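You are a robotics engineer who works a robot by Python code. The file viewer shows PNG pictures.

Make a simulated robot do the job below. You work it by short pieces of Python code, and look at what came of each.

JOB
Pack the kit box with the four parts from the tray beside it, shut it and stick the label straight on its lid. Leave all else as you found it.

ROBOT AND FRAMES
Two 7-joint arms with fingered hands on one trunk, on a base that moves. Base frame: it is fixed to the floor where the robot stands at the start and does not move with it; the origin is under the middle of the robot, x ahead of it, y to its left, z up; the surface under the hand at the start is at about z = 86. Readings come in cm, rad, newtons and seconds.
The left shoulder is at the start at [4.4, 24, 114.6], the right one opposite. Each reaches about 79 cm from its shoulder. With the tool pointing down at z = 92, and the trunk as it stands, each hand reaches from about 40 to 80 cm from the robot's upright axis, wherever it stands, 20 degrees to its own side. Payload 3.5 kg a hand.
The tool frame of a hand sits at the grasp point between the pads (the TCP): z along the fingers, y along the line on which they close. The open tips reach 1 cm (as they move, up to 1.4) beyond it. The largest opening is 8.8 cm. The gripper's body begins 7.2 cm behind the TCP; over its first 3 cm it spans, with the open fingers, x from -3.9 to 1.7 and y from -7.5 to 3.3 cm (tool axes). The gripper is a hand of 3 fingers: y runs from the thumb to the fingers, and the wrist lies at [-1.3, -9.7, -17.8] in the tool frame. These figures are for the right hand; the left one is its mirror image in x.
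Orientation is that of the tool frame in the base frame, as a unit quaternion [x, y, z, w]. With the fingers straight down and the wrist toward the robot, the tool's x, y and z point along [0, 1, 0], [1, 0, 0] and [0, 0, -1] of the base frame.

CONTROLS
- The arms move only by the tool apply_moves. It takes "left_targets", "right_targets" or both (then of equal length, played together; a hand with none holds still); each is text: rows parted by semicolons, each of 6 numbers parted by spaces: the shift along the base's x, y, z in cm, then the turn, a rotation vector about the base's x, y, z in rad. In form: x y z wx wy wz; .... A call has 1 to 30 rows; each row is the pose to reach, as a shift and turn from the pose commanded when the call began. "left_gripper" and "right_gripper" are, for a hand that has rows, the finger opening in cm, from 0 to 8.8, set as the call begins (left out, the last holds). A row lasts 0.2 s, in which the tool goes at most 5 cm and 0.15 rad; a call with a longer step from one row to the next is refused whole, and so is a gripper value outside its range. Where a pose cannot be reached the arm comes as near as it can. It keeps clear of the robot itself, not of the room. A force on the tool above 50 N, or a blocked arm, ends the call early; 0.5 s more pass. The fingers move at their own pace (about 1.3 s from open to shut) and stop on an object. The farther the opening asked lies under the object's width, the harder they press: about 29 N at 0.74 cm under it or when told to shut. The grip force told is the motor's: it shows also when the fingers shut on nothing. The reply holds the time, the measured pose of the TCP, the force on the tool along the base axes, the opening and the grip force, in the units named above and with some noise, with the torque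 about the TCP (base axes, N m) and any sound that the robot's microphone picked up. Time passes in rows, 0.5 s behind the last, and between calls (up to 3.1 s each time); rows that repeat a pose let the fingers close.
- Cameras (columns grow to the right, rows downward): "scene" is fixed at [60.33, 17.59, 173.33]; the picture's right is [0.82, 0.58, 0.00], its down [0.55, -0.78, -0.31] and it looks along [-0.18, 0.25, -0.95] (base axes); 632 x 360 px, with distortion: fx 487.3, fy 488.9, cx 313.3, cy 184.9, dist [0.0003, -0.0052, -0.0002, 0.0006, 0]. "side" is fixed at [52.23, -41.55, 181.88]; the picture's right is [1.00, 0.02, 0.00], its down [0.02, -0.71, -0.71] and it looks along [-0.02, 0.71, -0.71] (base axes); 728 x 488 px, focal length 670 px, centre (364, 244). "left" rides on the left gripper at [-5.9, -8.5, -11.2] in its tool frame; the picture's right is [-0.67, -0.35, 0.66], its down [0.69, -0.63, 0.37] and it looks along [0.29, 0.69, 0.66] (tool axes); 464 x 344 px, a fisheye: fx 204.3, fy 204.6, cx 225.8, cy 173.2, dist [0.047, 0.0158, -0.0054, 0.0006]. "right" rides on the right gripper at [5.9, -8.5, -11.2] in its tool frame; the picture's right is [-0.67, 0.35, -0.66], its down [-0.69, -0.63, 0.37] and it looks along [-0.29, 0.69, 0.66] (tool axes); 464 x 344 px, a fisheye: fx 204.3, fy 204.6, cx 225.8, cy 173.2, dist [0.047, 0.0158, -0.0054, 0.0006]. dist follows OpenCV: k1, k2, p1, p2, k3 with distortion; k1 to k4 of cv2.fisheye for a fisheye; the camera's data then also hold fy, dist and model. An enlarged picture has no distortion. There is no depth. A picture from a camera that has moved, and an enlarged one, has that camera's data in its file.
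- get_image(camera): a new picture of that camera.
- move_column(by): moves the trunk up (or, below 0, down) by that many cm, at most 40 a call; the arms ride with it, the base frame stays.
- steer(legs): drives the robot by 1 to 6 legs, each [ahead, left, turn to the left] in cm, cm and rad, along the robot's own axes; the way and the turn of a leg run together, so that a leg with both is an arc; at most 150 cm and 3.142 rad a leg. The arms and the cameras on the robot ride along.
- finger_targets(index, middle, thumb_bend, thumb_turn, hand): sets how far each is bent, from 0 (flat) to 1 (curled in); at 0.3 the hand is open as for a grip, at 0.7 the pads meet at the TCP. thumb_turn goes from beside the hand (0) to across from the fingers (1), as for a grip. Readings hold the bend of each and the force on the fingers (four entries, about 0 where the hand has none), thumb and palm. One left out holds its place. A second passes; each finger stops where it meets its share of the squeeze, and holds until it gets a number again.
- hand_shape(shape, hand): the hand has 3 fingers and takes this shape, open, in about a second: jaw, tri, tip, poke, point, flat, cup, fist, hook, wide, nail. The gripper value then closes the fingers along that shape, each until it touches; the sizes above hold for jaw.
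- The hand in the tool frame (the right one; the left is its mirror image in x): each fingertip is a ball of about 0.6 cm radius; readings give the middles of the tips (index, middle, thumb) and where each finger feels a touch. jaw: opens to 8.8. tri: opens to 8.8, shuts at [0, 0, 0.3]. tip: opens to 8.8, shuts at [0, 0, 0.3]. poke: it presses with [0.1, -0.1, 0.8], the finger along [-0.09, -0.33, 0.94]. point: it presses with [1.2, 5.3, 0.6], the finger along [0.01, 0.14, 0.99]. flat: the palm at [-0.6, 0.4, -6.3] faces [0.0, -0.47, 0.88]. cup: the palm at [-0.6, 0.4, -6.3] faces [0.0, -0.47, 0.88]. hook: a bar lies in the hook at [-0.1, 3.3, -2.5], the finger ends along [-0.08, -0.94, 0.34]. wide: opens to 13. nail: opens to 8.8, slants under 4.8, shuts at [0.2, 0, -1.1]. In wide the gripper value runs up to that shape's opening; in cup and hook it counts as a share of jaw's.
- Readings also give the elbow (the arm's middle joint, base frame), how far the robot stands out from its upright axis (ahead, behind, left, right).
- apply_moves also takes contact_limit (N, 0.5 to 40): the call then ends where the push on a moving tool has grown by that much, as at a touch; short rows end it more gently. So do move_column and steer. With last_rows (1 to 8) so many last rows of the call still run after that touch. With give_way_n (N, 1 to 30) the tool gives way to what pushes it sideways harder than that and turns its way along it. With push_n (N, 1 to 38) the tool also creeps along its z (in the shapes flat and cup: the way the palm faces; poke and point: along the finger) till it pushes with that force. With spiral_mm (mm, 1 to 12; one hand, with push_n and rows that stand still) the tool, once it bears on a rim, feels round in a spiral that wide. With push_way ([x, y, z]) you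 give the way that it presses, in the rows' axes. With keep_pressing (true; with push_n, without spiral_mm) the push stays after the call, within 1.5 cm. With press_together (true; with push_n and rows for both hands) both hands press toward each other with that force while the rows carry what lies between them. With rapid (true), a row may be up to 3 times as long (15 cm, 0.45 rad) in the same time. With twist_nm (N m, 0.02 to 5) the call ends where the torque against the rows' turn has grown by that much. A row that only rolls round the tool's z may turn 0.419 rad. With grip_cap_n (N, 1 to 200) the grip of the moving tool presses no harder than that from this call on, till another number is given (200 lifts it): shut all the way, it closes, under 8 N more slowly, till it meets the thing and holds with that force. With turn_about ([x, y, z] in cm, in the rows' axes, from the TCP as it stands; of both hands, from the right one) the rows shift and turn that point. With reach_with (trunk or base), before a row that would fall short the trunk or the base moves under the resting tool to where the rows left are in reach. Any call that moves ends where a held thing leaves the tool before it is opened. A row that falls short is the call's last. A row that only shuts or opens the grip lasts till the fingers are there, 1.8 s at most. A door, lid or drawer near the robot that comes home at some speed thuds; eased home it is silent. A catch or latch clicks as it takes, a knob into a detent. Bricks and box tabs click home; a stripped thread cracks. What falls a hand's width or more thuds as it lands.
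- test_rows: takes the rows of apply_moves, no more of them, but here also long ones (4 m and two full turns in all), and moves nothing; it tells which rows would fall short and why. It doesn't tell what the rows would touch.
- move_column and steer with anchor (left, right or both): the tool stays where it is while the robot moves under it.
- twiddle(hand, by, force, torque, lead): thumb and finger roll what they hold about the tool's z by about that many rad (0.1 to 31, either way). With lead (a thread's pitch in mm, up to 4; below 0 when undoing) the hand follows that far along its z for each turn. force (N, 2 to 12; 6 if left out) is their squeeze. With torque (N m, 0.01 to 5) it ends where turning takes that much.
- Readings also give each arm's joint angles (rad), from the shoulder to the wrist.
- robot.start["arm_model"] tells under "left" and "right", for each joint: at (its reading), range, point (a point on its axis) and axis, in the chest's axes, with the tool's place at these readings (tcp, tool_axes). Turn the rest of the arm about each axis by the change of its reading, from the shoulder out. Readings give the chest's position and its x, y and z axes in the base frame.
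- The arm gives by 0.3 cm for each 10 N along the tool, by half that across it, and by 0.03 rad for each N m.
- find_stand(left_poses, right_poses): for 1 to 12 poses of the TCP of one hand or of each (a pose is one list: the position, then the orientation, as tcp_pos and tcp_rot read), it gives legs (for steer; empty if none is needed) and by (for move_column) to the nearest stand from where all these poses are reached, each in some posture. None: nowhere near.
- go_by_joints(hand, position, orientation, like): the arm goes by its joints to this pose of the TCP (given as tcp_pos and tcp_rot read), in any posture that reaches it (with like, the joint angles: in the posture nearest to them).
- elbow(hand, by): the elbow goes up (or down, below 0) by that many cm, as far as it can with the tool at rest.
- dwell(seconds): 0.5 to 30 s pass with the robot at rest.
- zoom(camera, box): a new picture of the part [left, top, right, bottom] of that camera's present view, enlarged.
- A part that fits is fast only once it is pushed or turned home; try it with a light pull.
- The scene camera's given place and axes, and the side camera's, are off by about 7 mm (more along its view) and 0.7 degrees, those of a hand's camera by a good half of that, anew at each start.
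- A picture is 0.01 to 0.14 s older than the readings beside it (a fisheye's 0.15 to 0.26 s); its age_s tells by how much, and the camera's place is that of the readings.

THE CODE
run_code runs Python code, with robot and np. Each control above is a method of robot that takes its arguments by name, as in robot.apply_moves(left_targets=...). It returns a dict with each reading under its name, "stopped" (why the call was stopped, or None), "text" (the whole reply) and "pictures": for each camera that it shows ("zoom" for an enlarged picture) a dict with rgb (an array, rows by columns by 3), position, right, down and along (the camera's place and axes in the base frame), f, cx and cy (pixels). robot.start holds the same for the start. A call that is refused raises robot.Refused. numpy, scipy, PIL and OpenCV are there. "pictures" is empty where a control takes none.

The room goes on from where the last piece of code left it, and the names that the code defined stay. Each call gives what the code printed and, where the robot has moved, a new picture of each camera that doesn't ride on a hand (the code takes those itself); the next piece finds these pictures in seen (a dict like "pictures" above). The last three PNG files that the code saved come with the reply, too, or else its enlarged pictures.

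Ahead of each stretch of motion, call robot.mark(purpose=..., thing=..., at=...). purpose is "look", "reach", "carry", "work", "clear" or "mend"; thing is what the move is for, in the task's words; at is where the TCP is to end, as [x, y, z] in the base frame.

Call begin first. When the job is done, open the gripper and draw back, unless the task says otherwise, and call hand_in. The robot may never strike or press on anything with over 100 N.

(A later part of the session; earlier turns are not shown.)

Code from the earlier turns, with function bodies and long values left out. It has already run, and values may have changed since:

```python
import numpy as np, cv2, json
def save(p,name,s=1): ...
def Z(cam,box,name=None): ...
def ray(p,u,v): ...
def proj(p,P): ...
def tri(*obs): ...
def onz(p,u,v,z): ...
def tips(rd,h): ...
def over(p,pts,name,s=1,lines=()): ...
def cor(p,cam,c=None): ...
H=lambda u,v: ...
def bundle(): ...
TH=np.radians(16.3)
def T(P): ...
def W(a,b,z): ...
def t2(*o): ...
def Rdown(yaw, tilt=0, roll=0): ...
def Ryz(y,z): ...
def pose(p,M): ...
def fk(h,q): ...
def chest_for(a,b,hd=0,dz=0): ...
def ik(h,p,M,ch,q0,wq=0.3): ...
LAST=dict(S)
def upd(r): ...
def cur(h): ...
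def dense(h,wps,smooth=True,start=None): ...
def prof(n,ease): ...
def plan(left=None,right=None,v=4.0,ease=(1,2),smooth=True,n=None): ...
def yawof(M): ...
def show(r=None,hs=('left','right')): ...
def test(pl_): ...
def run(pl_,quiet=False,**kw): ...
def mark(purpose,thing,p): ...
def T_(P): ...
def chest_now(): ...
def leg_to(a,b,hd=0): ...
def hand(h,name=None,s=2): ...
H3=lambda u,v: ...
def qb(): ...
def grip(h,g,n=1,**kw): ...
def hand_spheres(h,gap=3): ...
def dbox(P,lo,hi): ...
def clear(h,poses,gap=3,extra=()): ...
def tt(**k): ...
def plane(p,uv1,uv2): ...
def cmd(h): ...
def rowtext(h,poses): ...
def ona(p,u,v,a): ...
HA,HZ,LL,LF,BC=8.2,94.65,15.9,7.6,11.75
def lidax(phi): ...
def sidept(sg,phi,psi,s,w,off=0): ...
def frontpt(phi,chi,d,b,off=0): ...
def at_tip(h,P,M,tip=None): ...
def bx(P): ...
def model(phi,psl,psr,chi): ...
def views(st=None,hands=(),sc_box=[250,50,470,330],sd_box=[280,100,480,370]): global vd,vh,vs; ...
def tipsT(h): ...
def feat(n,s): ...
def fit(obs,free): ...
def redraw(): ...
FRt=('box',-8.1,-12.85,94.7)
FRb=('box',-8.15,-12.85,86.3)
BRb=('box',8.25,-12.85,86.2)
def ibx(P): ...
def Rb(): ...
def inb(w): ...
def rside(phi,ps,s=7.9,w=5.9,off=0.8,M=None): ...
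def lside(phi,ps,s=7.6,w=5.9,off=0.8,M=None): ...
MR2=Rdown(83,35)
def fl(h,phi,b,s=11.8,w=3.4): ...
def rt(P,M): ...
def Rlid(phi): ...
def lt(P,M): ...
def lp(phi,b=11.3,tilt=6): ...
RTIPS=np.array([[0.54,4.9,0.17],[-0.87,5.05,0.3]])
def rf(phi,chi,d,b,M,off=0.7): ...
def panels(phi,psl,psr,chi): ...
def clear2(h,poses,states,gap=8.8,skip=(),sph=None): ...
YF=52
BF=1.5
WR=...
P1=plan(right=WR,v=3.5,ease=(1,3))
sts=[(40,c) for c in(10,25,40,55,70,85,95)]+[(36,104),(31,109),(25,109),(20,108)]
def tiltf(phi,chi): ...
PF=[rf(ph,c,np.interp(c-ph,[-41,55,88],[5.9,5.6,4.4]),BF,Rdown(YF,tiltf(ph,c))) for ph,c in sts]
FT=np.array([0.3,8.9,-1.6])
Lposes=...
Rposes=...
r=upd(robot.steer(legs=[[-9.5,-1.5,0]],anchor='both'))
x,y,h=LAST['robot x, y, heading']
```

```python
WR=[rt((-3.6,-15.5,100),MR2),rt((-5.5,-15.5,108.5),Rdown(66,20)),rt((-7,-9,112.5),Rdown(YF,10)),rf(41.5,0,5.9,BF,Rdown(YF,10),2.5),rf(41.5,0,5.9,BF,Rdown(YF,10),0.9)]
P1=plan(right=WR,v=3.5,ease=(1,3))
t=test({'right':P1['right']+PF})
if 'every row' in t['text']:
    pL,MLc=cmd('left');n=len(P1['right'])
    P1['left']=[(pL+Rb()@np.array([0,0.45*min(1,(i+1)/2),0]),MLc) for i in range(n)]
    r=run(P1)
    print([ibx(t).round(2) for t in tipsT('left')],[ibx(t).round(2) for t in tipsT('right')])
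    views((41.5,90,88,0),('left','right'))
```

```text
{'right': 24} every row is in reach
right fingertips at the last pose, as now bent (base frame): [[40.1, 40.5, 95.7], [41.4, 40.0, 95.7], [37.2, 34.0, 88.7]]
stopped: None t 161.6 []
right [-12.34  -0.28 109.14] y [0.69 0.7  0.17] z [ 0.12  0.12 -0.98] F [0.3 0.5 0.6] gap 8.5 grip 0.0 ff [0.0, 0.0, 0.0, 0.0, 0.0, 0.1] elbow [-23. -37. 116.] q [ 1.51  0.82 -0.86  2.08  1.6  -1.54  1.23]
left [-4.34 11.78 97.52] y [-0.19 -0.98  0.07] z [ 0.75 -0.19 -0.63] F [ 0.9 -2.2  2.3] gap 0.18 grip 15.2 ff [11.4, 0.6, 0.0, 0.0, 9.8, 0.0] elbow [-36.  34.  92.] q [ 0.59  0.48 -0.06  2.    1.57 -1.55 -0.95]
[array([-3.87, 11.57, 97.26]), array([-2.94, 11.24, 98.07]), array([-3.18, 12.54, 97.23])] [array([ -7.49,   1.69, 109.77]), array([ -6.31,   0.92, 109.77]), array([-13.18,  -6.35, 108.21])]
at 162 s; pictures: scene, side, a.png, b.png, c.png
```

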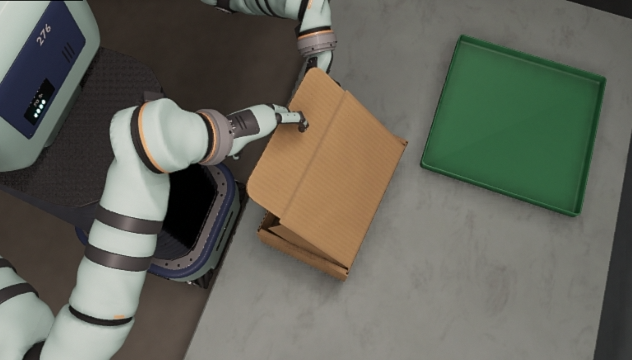

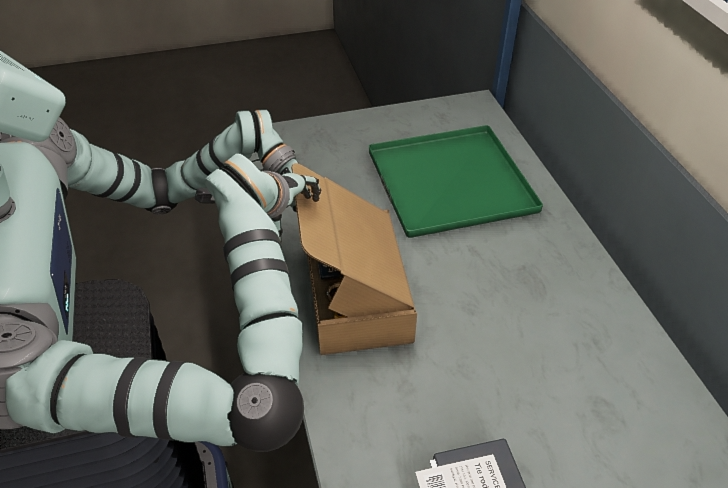

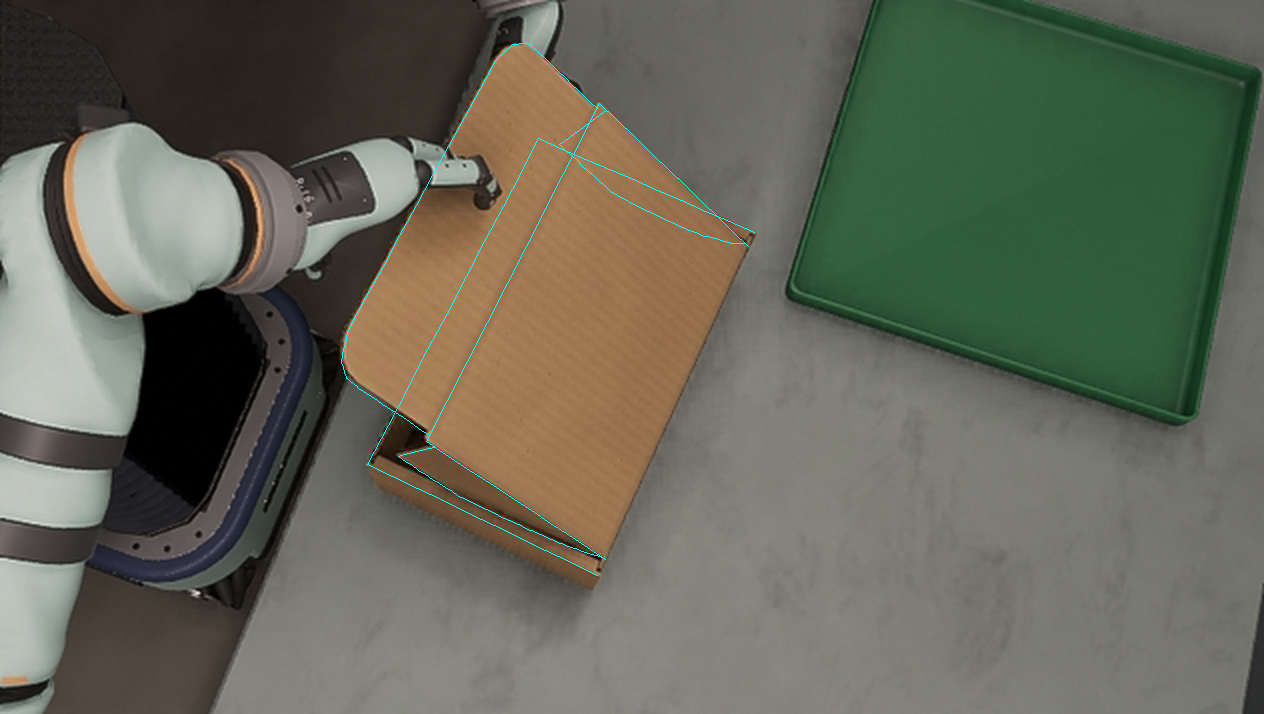

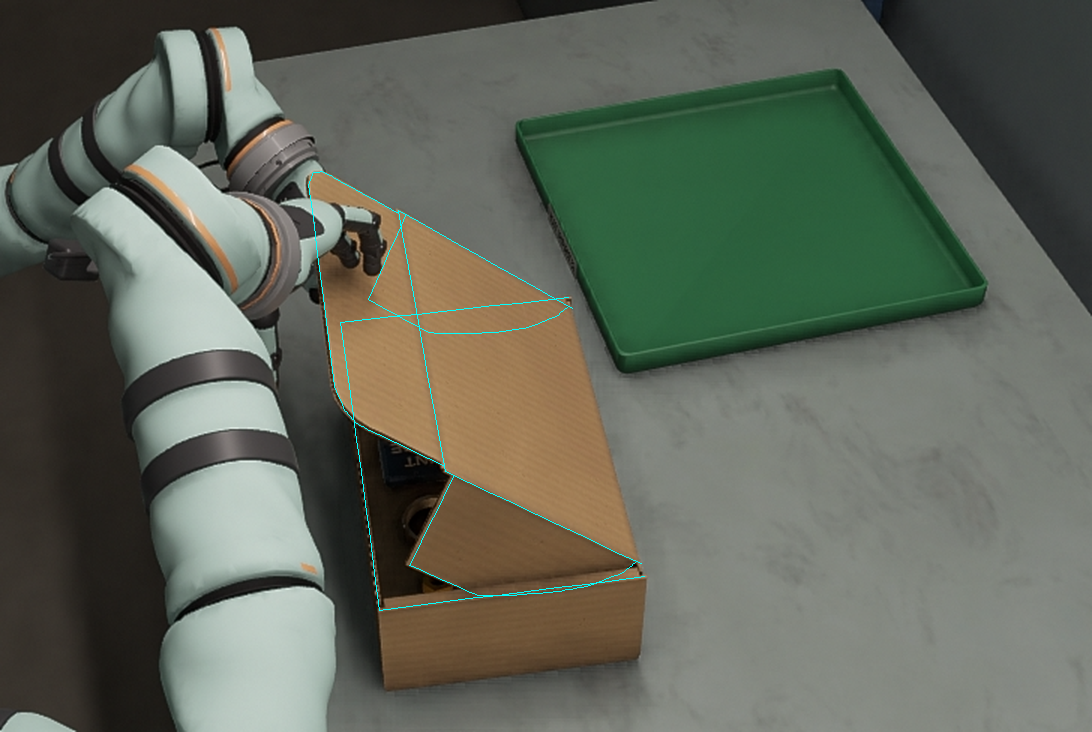

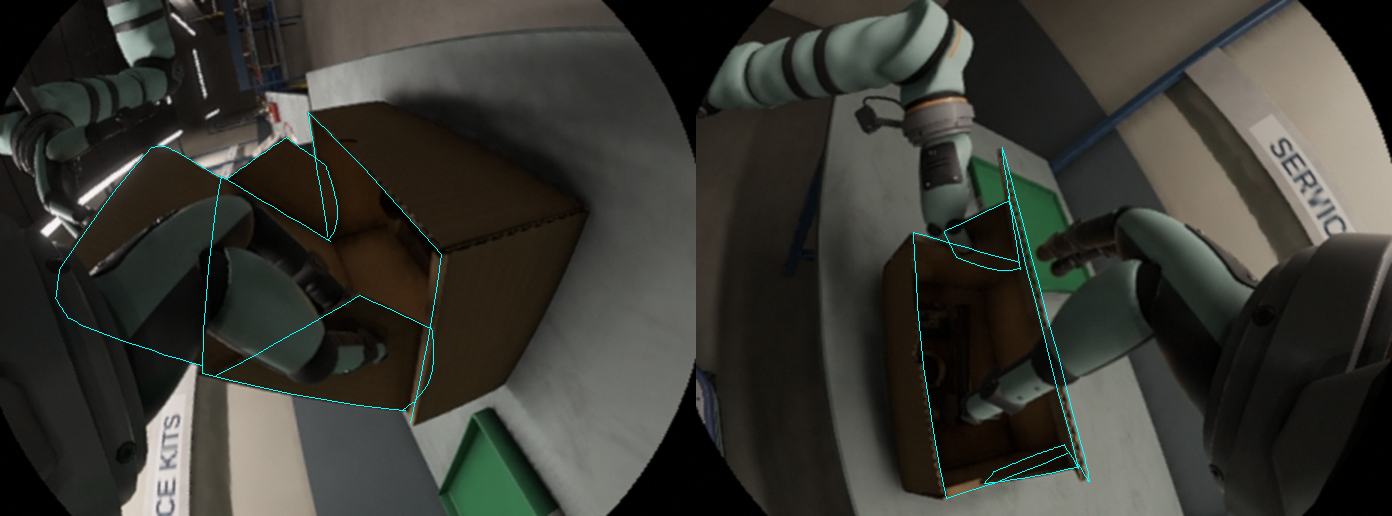

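```python
pL,MLc=cmd('left');es,en=lidax(41.5);esw=Rb()@es
mark('clear','left side flap of the kit box lid',inb(((-6.8,24.5,96),None.__class__ and np.eye(3)))[0])
MF=Rdown(-87,31)
WL=[(pL+esw*4.8,MLc),(pL+esw*5.0+Rb()@np.array([0,7,0]),MLc),inb(((-6.8,25.5,96),MF))]
P1=plan(left=WL,v=3.5,ease=(2,2));P1['left']=[(pL,MLc)]*2+P1['left']
clear2('left',P1['left'][4:],[(41.5,90,88,0)]*40,gap=3);t=test(P1)
r=run(P1,left_gripper=3.0,grip_cap_n=200);show(None,('right',))
r=upd(robot.hand_shape(shape='flat',hand='left'));show(r);print(LAST['left_fingertips'],LAST['left_bend'])
print([ibx(t).round(2) for t in tipsT('left')],[ibx(t).round(2) for t in tipsT('right')])
views((41.5,88,88,0),('left','right'))
```

```text
{'front': (2.9, 0, 8), 'lid': (3.9, 0, 1), 'L': (1.6, 0, 1), 'R': (20.4, 0, 4), 'box': (4.9, 0, 0), 'table': (7.8, 11, 2)}
{'left': 16} every row is in reach
left fingertips at the last pose, as now bent (base frame): [[37.4, 65.1, 95.6], [38.6, 65.0, 95.6], [37.6, 65.8, 94.7]]
stopped: None t 167.0 []
left [-6.04 27.07 95.93] y [-0.05 -0.85  0.52] z [-0.03 -0.52 -0.86] F [-0.4 -1.2  0. ] gap 3.02 grip 0.0 ff [0.0, 0.0, 0.0, 0.0, 0.0, 0.0] elbow [-32.  43. 102.] q [ 0.82  0.9  -0.2   1.14  2.82 -2.07 -0.69]
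right [-12.22  -0.13 109.15] y [0.69 0.7  0.17] z [ 0.12  0.12 -0.98] F [0.4 0.7 1.4] gap 8.5 grip 0.1 ff [1.1, 0.1, 0.1, 0.0, 0.0, 0.0] elbow [-23. -37. 116.] q [ 1.51  0.82 -0.86  2.09  1.6  -1.54  1.24]
stopped: None t 167.9 []
left [-6.04 27.06 95.94] y [-0.05 -0.85  0.52] z [-0.03 -0.52 -0.86] F [-0.3 -0.3  0.6] gap 0.02 grip 0.1 ff [0.0, 0.1, 0.2, 0.0, 0.1, 0.0] elbow [-32.  43. 102.] q [ 0.82  0.9  -0.2   1.14  2.82 -2.07 -0.69]
right [-12.22  -0.17 109.15] y [0.69 0.7  0.17] z [ 0.12  0.12 -0.98] F [ 0.2 -0.5 -0.1] gap 8.54 grip 0.1 ff [1.0, 0.0, 0.0, 0.0, 0.0, 0.1] elbow [-23. -37. 116.] q [ 1.51  0.82 -0.86  2.09  1.6  -1.54  1.24]
[[-0.93, 7.68, -1.59], [0.92, 8.57, -1.14], [-3.99, 4.44, -3.72]] [0.03, 0.04, 0.34, 0.18]
[array([ -7.55,  19.66, 101.28]), array([ -5.66,  18.76, 101.36]), array([-10.81,  23.37, 101.41])] [array([ -7.94,   1.16, 109.52]), array([ -6.21,   1.04, 109.78]), array([-12.96,  -6.17, 108.22])]
at 168 s; pictures: scene, side, a.png, b.png, c.png
```

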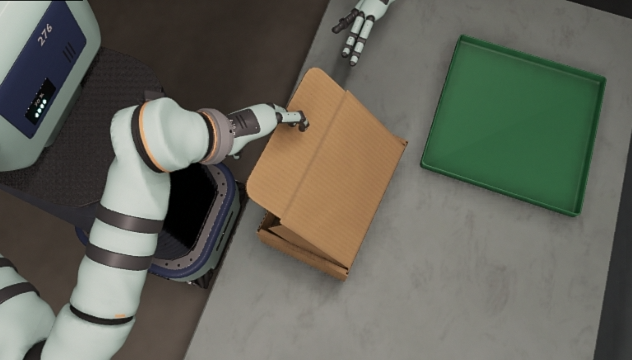

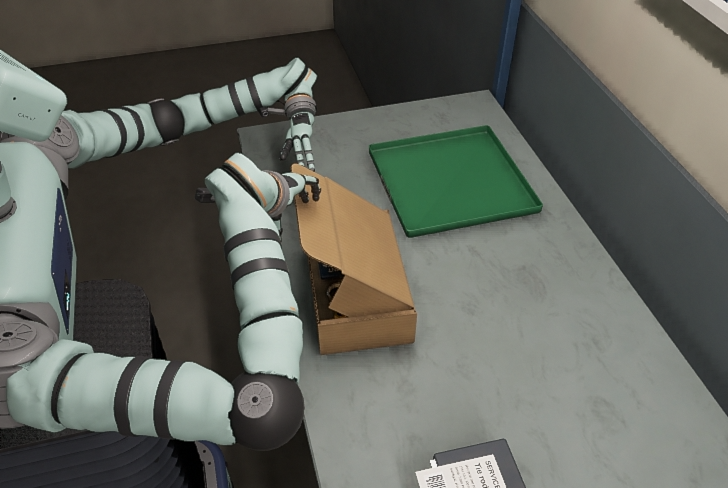

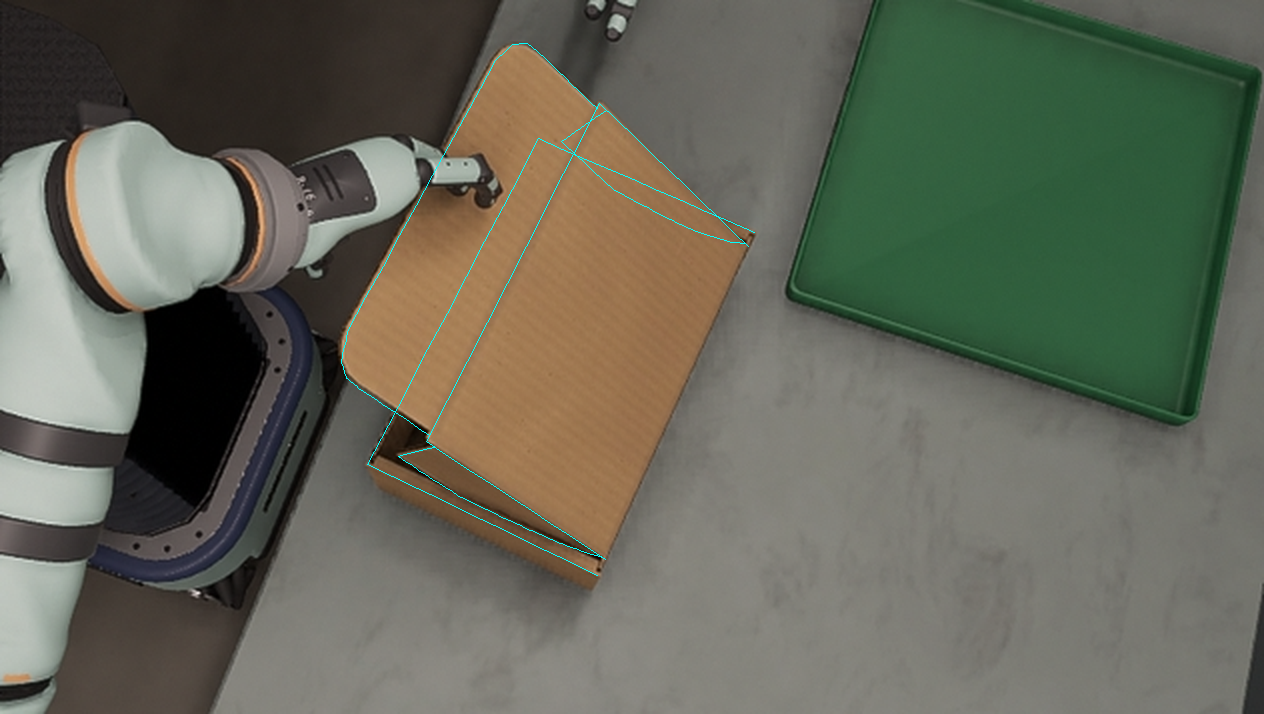

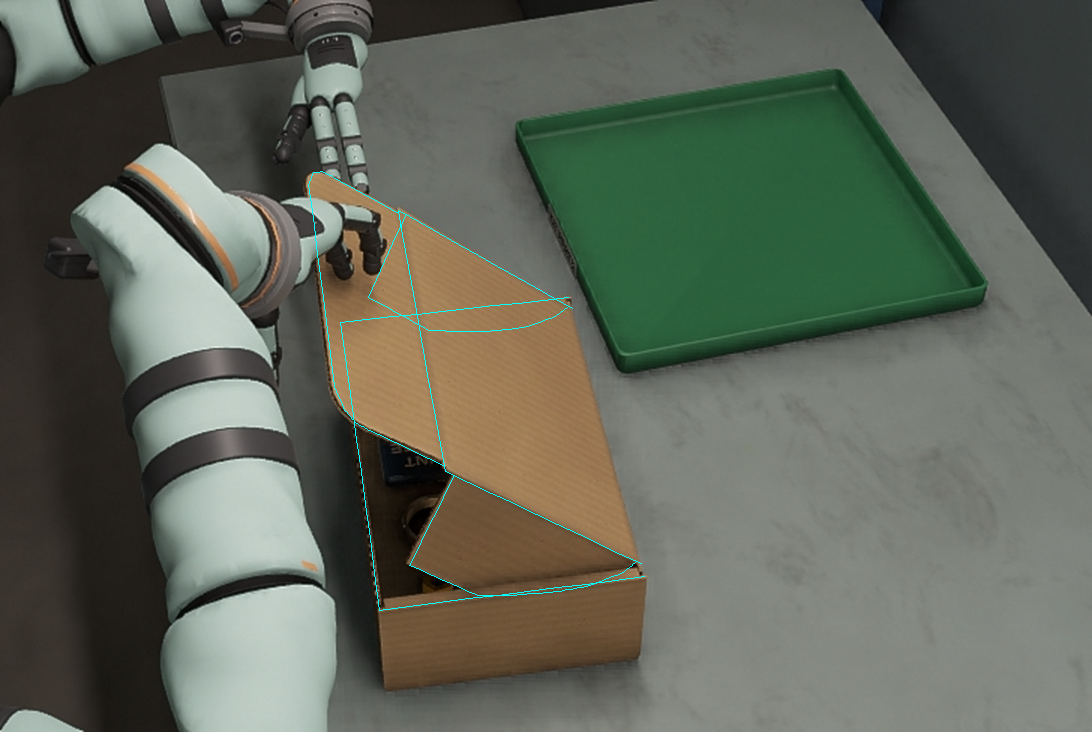

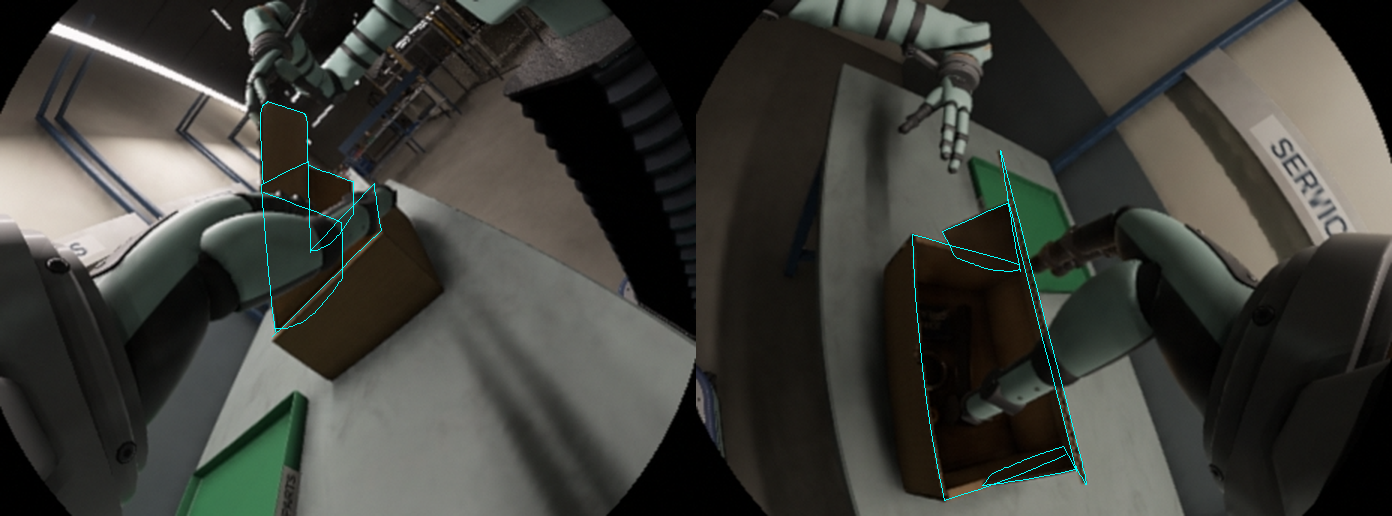

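```python
print('mid tip',t2((vs,*H(614,33)),(vd,(361+.5)/1.5-.5,(184+.5)/1.5-.5)))
zq=cor(Z('right',[130,20,230,130]),'right');over(zq,list(tips(LAST,'left')),'c.png',2)
zs=cor(Z('side',[270,85,335,185]),'side');over(zs,list(tips(LAST,'left')),'b.png',1.5)
FTm=np.array(LAST['left_fingertips'][1])
def lf(P,M): return inb(at_tip('left',P,M,FTm))
for yw,tl in((-85,35),(-78,36),(-72,38)):
    MF=Rdown(yw,tl);u=MF@np.array([0,0.72,0.69]);u/=np.linalg.norm(u);print(u.round(2))
    c=np.array([-5.45,11.85,95.5])
    WL=[lf(c-u*3.5,MF),lf(c+u*2.6,MF)]
    test(plan(left=WL,v=2.5))
```

```text
mid tip (array([ -5.5 ,  19.85, 102.32]), [0.12, 0.12])
[ 0.09 -0.98 -0.15]
{'left': 7} every row is in reach
left fingertips at the last pose, as now bent (base frame): [[40.3, 48.9, 95.0], [42.3, 48.5, 95.0], [36.4, 52.0, 94.9]]
[ 0.21 -0.97 -0.14]
{'left': 8} every row is in reach
left fingertips at the last pose, as now bent (base frame): [[40.5, 48.8, 95.0], [42.6, 48.6, 95.1], [36.3, 51.3, 94.8]]
[ 0.31 -0.95 -0.1 ]
{'left': 8} every row is in reach
left fingertips at the last pose, as now bent (base frame): [[40.8, 48.6, 95.1], [42.8, 48.6, 95.2], [36.3, 50.7, 94.8]]
at 168 s; pictures: scene, side, c.png, b.png
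```

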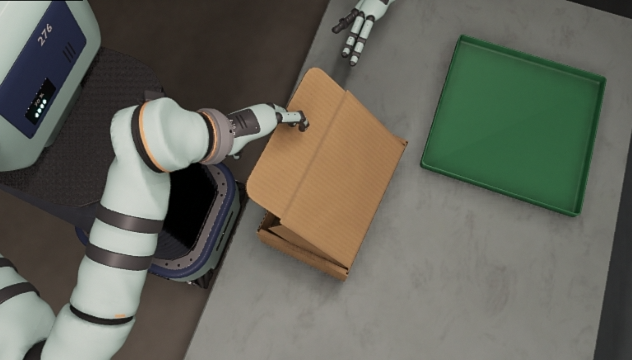

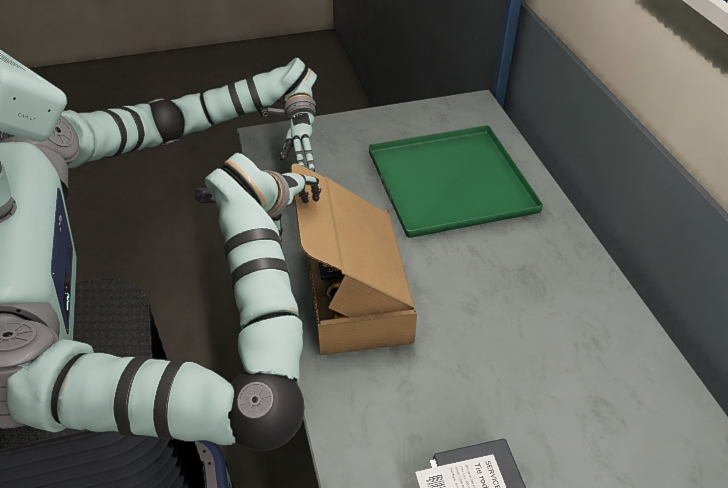

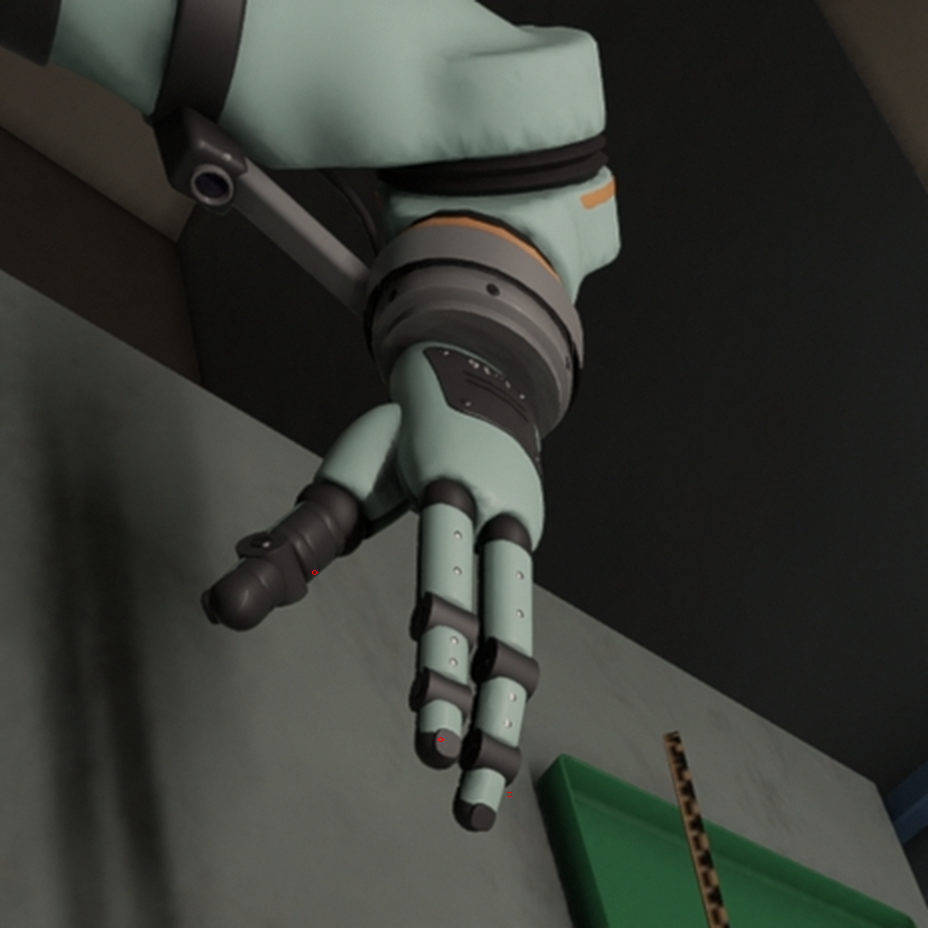

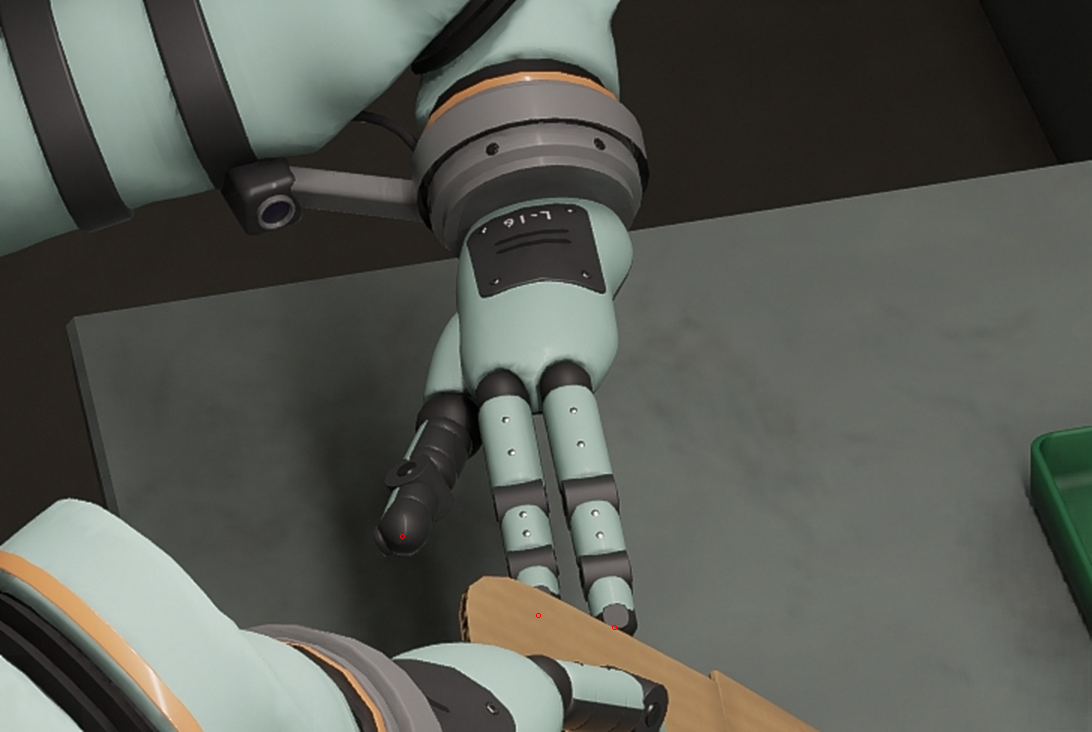

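```python
r=upd(robot.dwell(seconds=0.5));show(r);print(LAST['left_fingertips'],LAST['left_bend'])
K15=lambda u,v:((u+.5)/1.5-.5,(v+.5)/1.5-.5)
pL,MLc=cur('left')
for n,a_,b_ in(('tip',(478,810),(613,615)),('DIP',(492,757),(606,570)),('PIP',(506,670),(591,495)),('MCP',(507,537),(566,382)),('thumb',(240,600),(402,527))):
    P,e=t2((zq,*H(*a_)),(zs,*K15(*b_)));print(n,ibx(P).round(2),((P-pL)@MLc).round(2),e)
print(cmd('left')[0],cur('left')[0],cmd('right')[0],cur('right')[0])
```

```text
stopped: None t 168.4 []
left [-6.05 27.07 95.94] y [-0.05 -0.85  0.52] z [-0.03 -0.52 -0.86] F [-0.2  0.2  0.4] gap 0.02 grip 0.1 ff [0.0, 0.1, 0.0, 0.1, 0.0, 0.0] elbow [-32.  43. 102.] q [ 0.82  0.9  -0.2   1.14  2.82 -2.07 -0.69]
right [-12.24  -0.15 109.14] y [0.69 0.7  0.17] z [ 0.12  0.12 -0.98] F [0.9 0.1 0.5] gap 8.48 grip 0.1 ff [0.5, 0.2, 0.0, 0.0, 0.1, 0.0] elbow [-23. -37. 116.] q [ 1.51  0.82 -0.86  2.09  1.6  -1.54  1.24]
[[-0.86, 7.72, -1.68], [0.88, 8.56, -1.37], [-3.43, 4.66, -3.92]] [0.02, 0.01, 0.33, 0.0]
tip [ -5.55  19.98 100.17] [ 1.1   6.92 -0.75] [0.49, 0.49]
DIP [ -5.57  21.09 100.98] [ 1.14  6.39 -2.02] [0.35, 0.35]
PIP [ -5.72  23.07 102.18] [ 1.1   5.31 -4.07] [0.18, 0.18]
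MCP [ -6.06  26.8  103.41] [ 0.95  2.75 -7.07] [0.04, 0.04]
thumb [-10.62  28.34  97.16] [-3.55 -1.99 -2.65] [0.63, 0.63]
[-5.96335748 27.03319743 95.93456768] [-6.05001731 27.06724239 95.94      ] [-12.33908908  -0.15081576 109.0840595 ] [-12.23772282  -0.15006645 109.14      ]
at 168 s; pictures: scene, side
```

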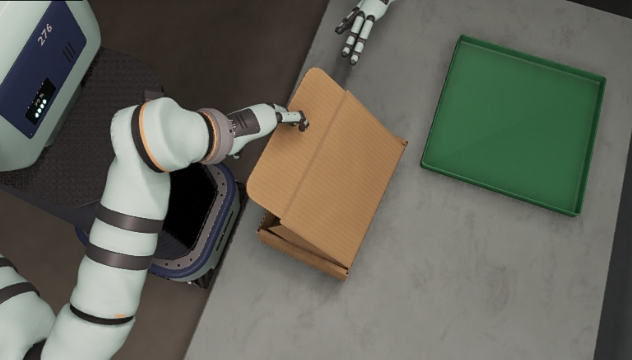

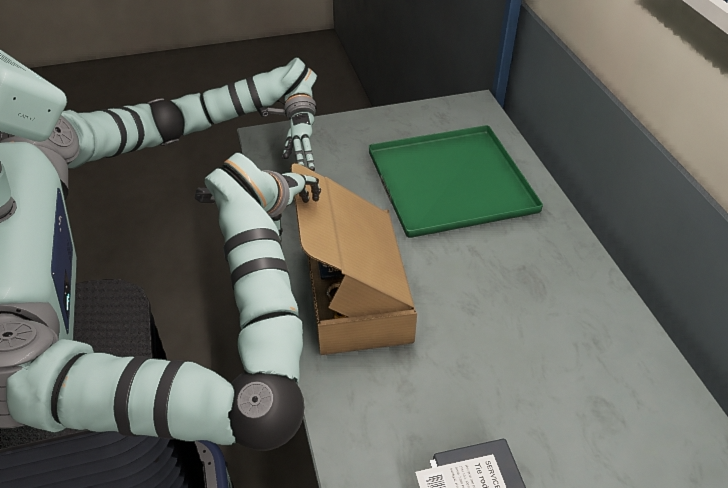

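```python
FTm=np.array(LAST['left_fingertips'][1])
MF=Rdown(-83,37);uF=MF@np.array([0,0.714,0.70]);print(uF)
c=np.array([-5.55,11.85,95.55])
WL=[lf(c-uF*3.5,MF),lf(c+uF*2.6,MF)]
mark('reach','lid of the kit box (prop it)',WL[-1][0])
P1=plan(left=WL[:1],v=2.5,ease=(1,1));r=run(P1)
print([ibx(t).round(2) for t in tipsT('left')])
r=run(plan(left=WL[1:],v=1.2,ease=(0,2)),contact_limit=3)
print([ibx(t).round(2) for t in tipsT('left')])
views((41.5,88,88,0),('left','right'))
zq=cor(Z('right',[130,90,230,190]),'right');over(zq,list(tips(LAST,'left')),'a.png',2)
```

```text
[ 0.120833   -0.98410581 -0.12934893]
stopped: None t 169.9 []
left [-7.29 22.91 89.81] y [ 0.01 -0.8   0.6 ] z [ 0.  -0.6 -0.8] F [-0.2  0.3 -0.2] gap 0.02 grip 0.1 ff [0.1, 0.0, 0.1, 0.0, 0.0, 0.1] elbow [-35.  41.  97.] q [ 0.64  0.76 -0.13  1.24  2.65 -1.88 -0.82]
[array([-7.88, 15.96, 95.81]), array([-6.04, 15.23, 96.09]), array([-10.85,  19.37,  95.8 ])]
stopped: None t 172.8 []
left [-7.14 16.89 89.06] y [ 0.  -0.8  0.6] z [ 0.01 -0.6  -0.8 ] F [ 0.7  0.3 -0.1] gap 0.02 grip 0.0 ff [0.1, 0.0, 0.0, 0.0, 0.1, 0.0] elbow [-35.  39.  95.] q [ 0.64  0.66 -0.17  1.34  2.49 -1.74 -0.81]
[array([-7.28,  9.9 , 95.2 ]), array([-5.36,  9.28, 95.24]), array([-10.09,  13.38,  95.01])]
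at 173 s; pictures: scene, side, b.png, c.png, a.png
```

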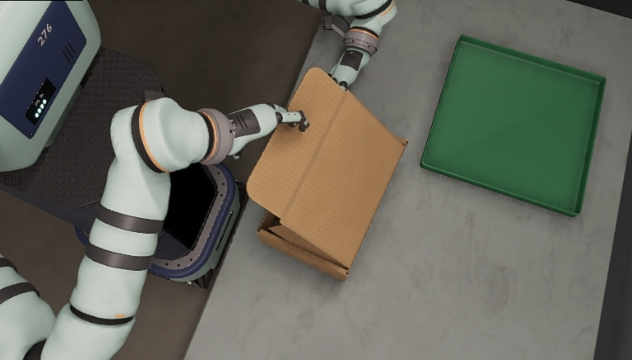

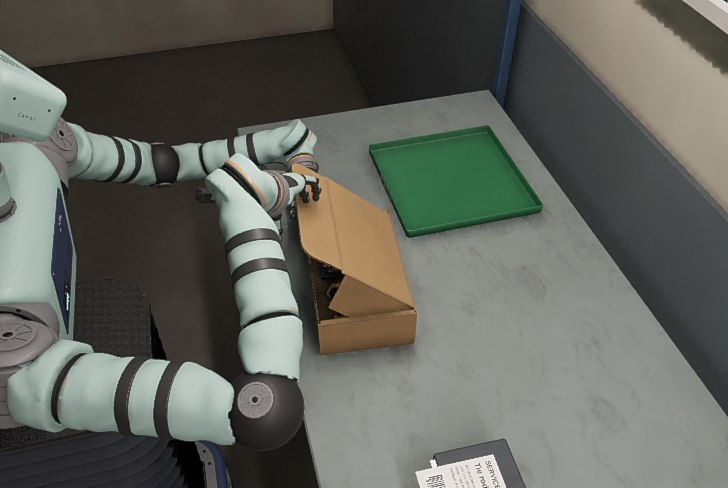

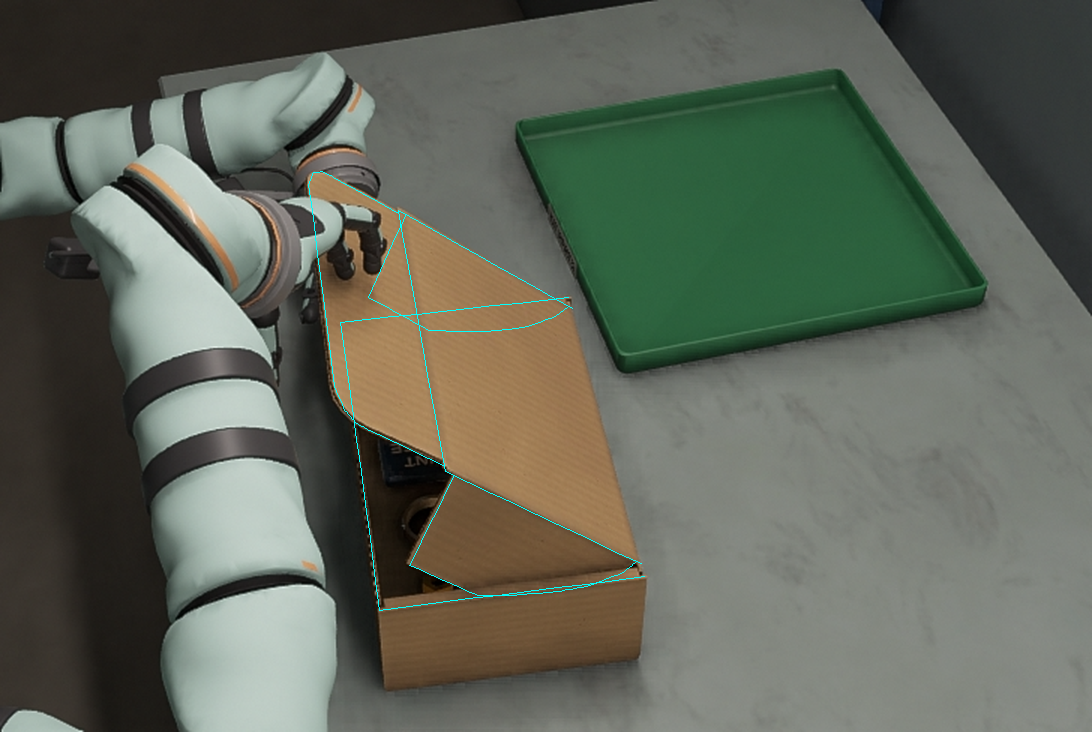

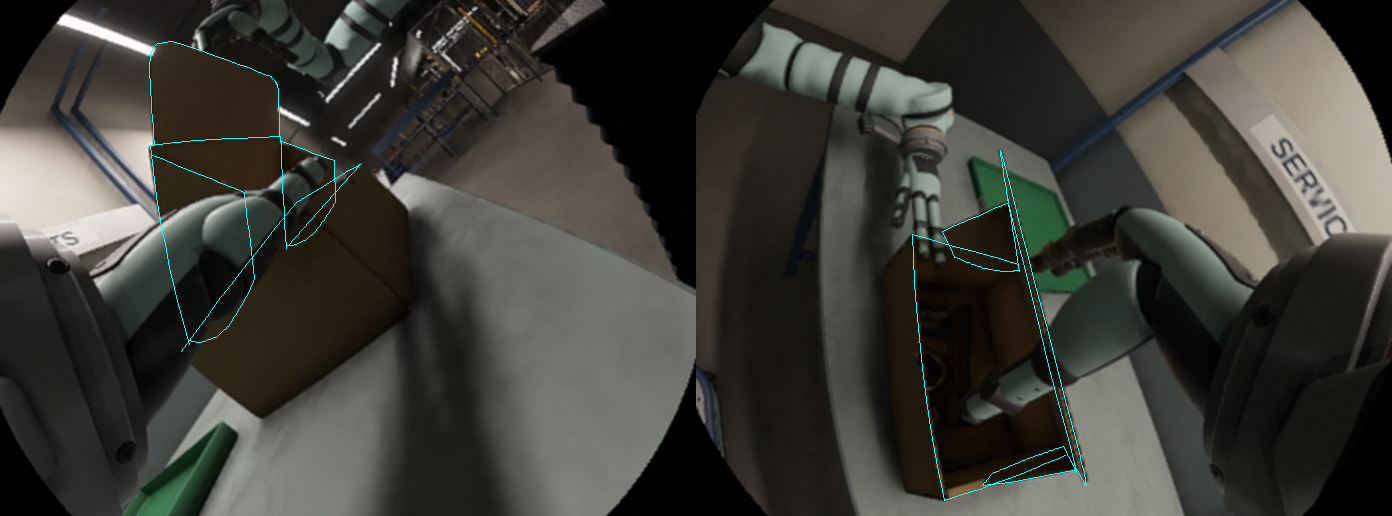

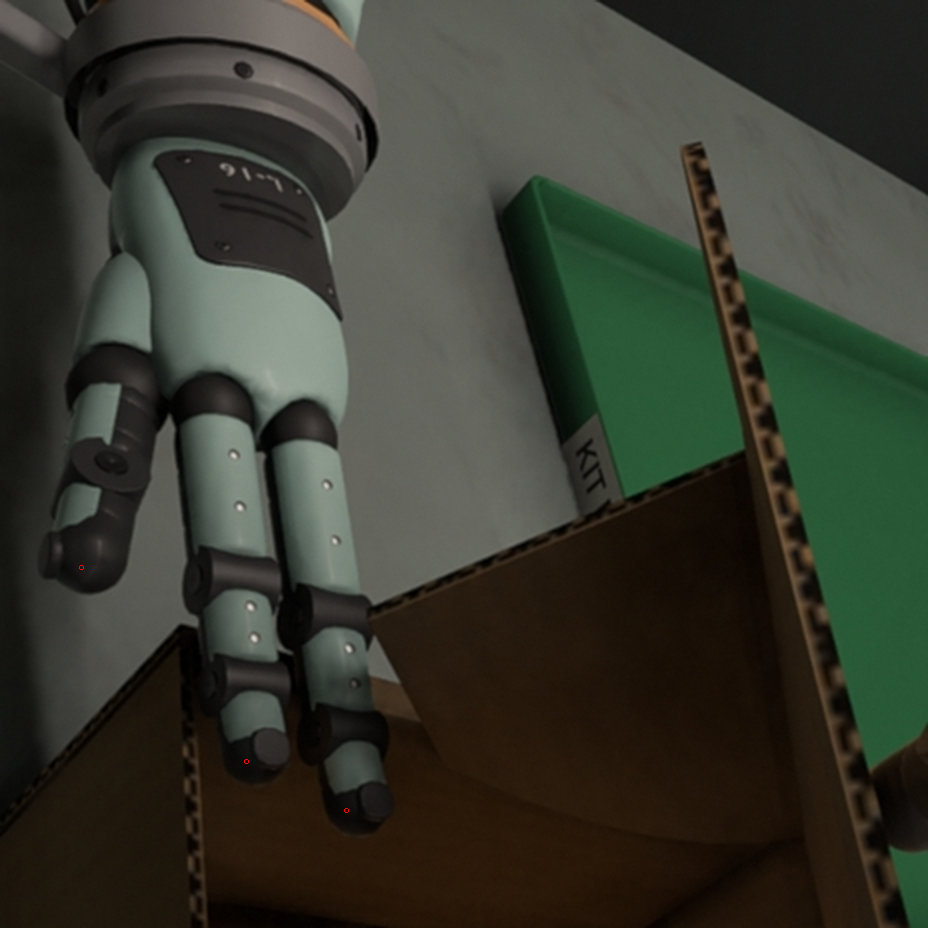

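```python
mark('work','lid of the kit box (prop it)',lf(c+uF*2.6+[0.4,0,-0.5],MF)[0])
r=run(plan(left=[lf(c+uF*2.7+[0.4,0,-1.0],MF)],v=0.35,ease=(0,1)),contact_limit=3.5);print([ibx(t).round(2) for t in tipsT('left')])
def dfor(ph,c_): return np.interp(c_-ph,[-41,0,55,88],[5.5,5.6,5.6,4.4])
def rfs(ph,c_,off=0.7): return rf(ph,c_,dfor(ph,c_),BF,Rdown(YF,tiltf(ph,c_)),off)
mark('work','front flap of the kit box lid',rfs(39,92)[0])
PR=[rfs(*s_) for s_ in((40.5,0),(39.5,2),(39,9),(39,17),(39,26),(39,35),(39,43),(39,48))]
r=run({'right':PR},contact_limit=9);show(None,('left',));print([ibx(t).round(2) for t in tipsT('right')])
views((39,88,88,45),('left','right'))
```

```text
stopped: stopped in row 3 (left hand): the force on the tool changed by as much as was asked; the commanded pose now lies on the row's line, as far along as the tool got t 174.0 []
left [-7.07 16.86 88.78] y [ 0.  -0.8  0.6] z [ 0.01 -0.6  -0.8 ] F [ 1.  -1.1  2.1] gap 0.02 grip 0.0 ff [0.9, 1.2, 0.0, 0.0, 0.0, 0.0] elbow [-35.  38.  95.] q [ 0.64  0.65 -0.17  1.33  2.49 -1.74 -0.82]
[array([-7.16,  9.88, 95.13]), array([-5.2 ,  9.22, 94.88]), array([-10.02,  13.39,  94.74])]
stopped: None t 177.4 []
right [-15.25   0.56 102.67] y [0.63 0.64 0.43] z [ 0.3   0.31 -0.9 ] F [ 0.6 -0.2  1.2] gap 8.48 grip 0.1 ff [1.4, 0.0, 0.0, 0.0, 0.0, 0.1] elbow [-26. -39. 106.] q [ 1.16  0.79 -0.88  2.36  0.99 -1.4   1.33]
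left [-7.12 16.78 88.82] y [ 0.  -0.8  0.6] z [ 0.01 -0.6  -0.8 ] F [0.6 0.5 0.9] gap 0.02 grip 0.0 ff [0.1, 0.1, 0.0, 0.1, 0.1, 0.0] elbow [-35.  38.  95.] q [ 0.64  0.65 -0.17  1.33  2.49 -1.74 -0.82]
[array([-11.14,   1.44, 104.09]), array([ -9.51,   1.13, 104.61]), array([-15.96,  -5.48, 100.39])]
at 177 s; pictures: scene, side, a.png, b.png, c.png
```

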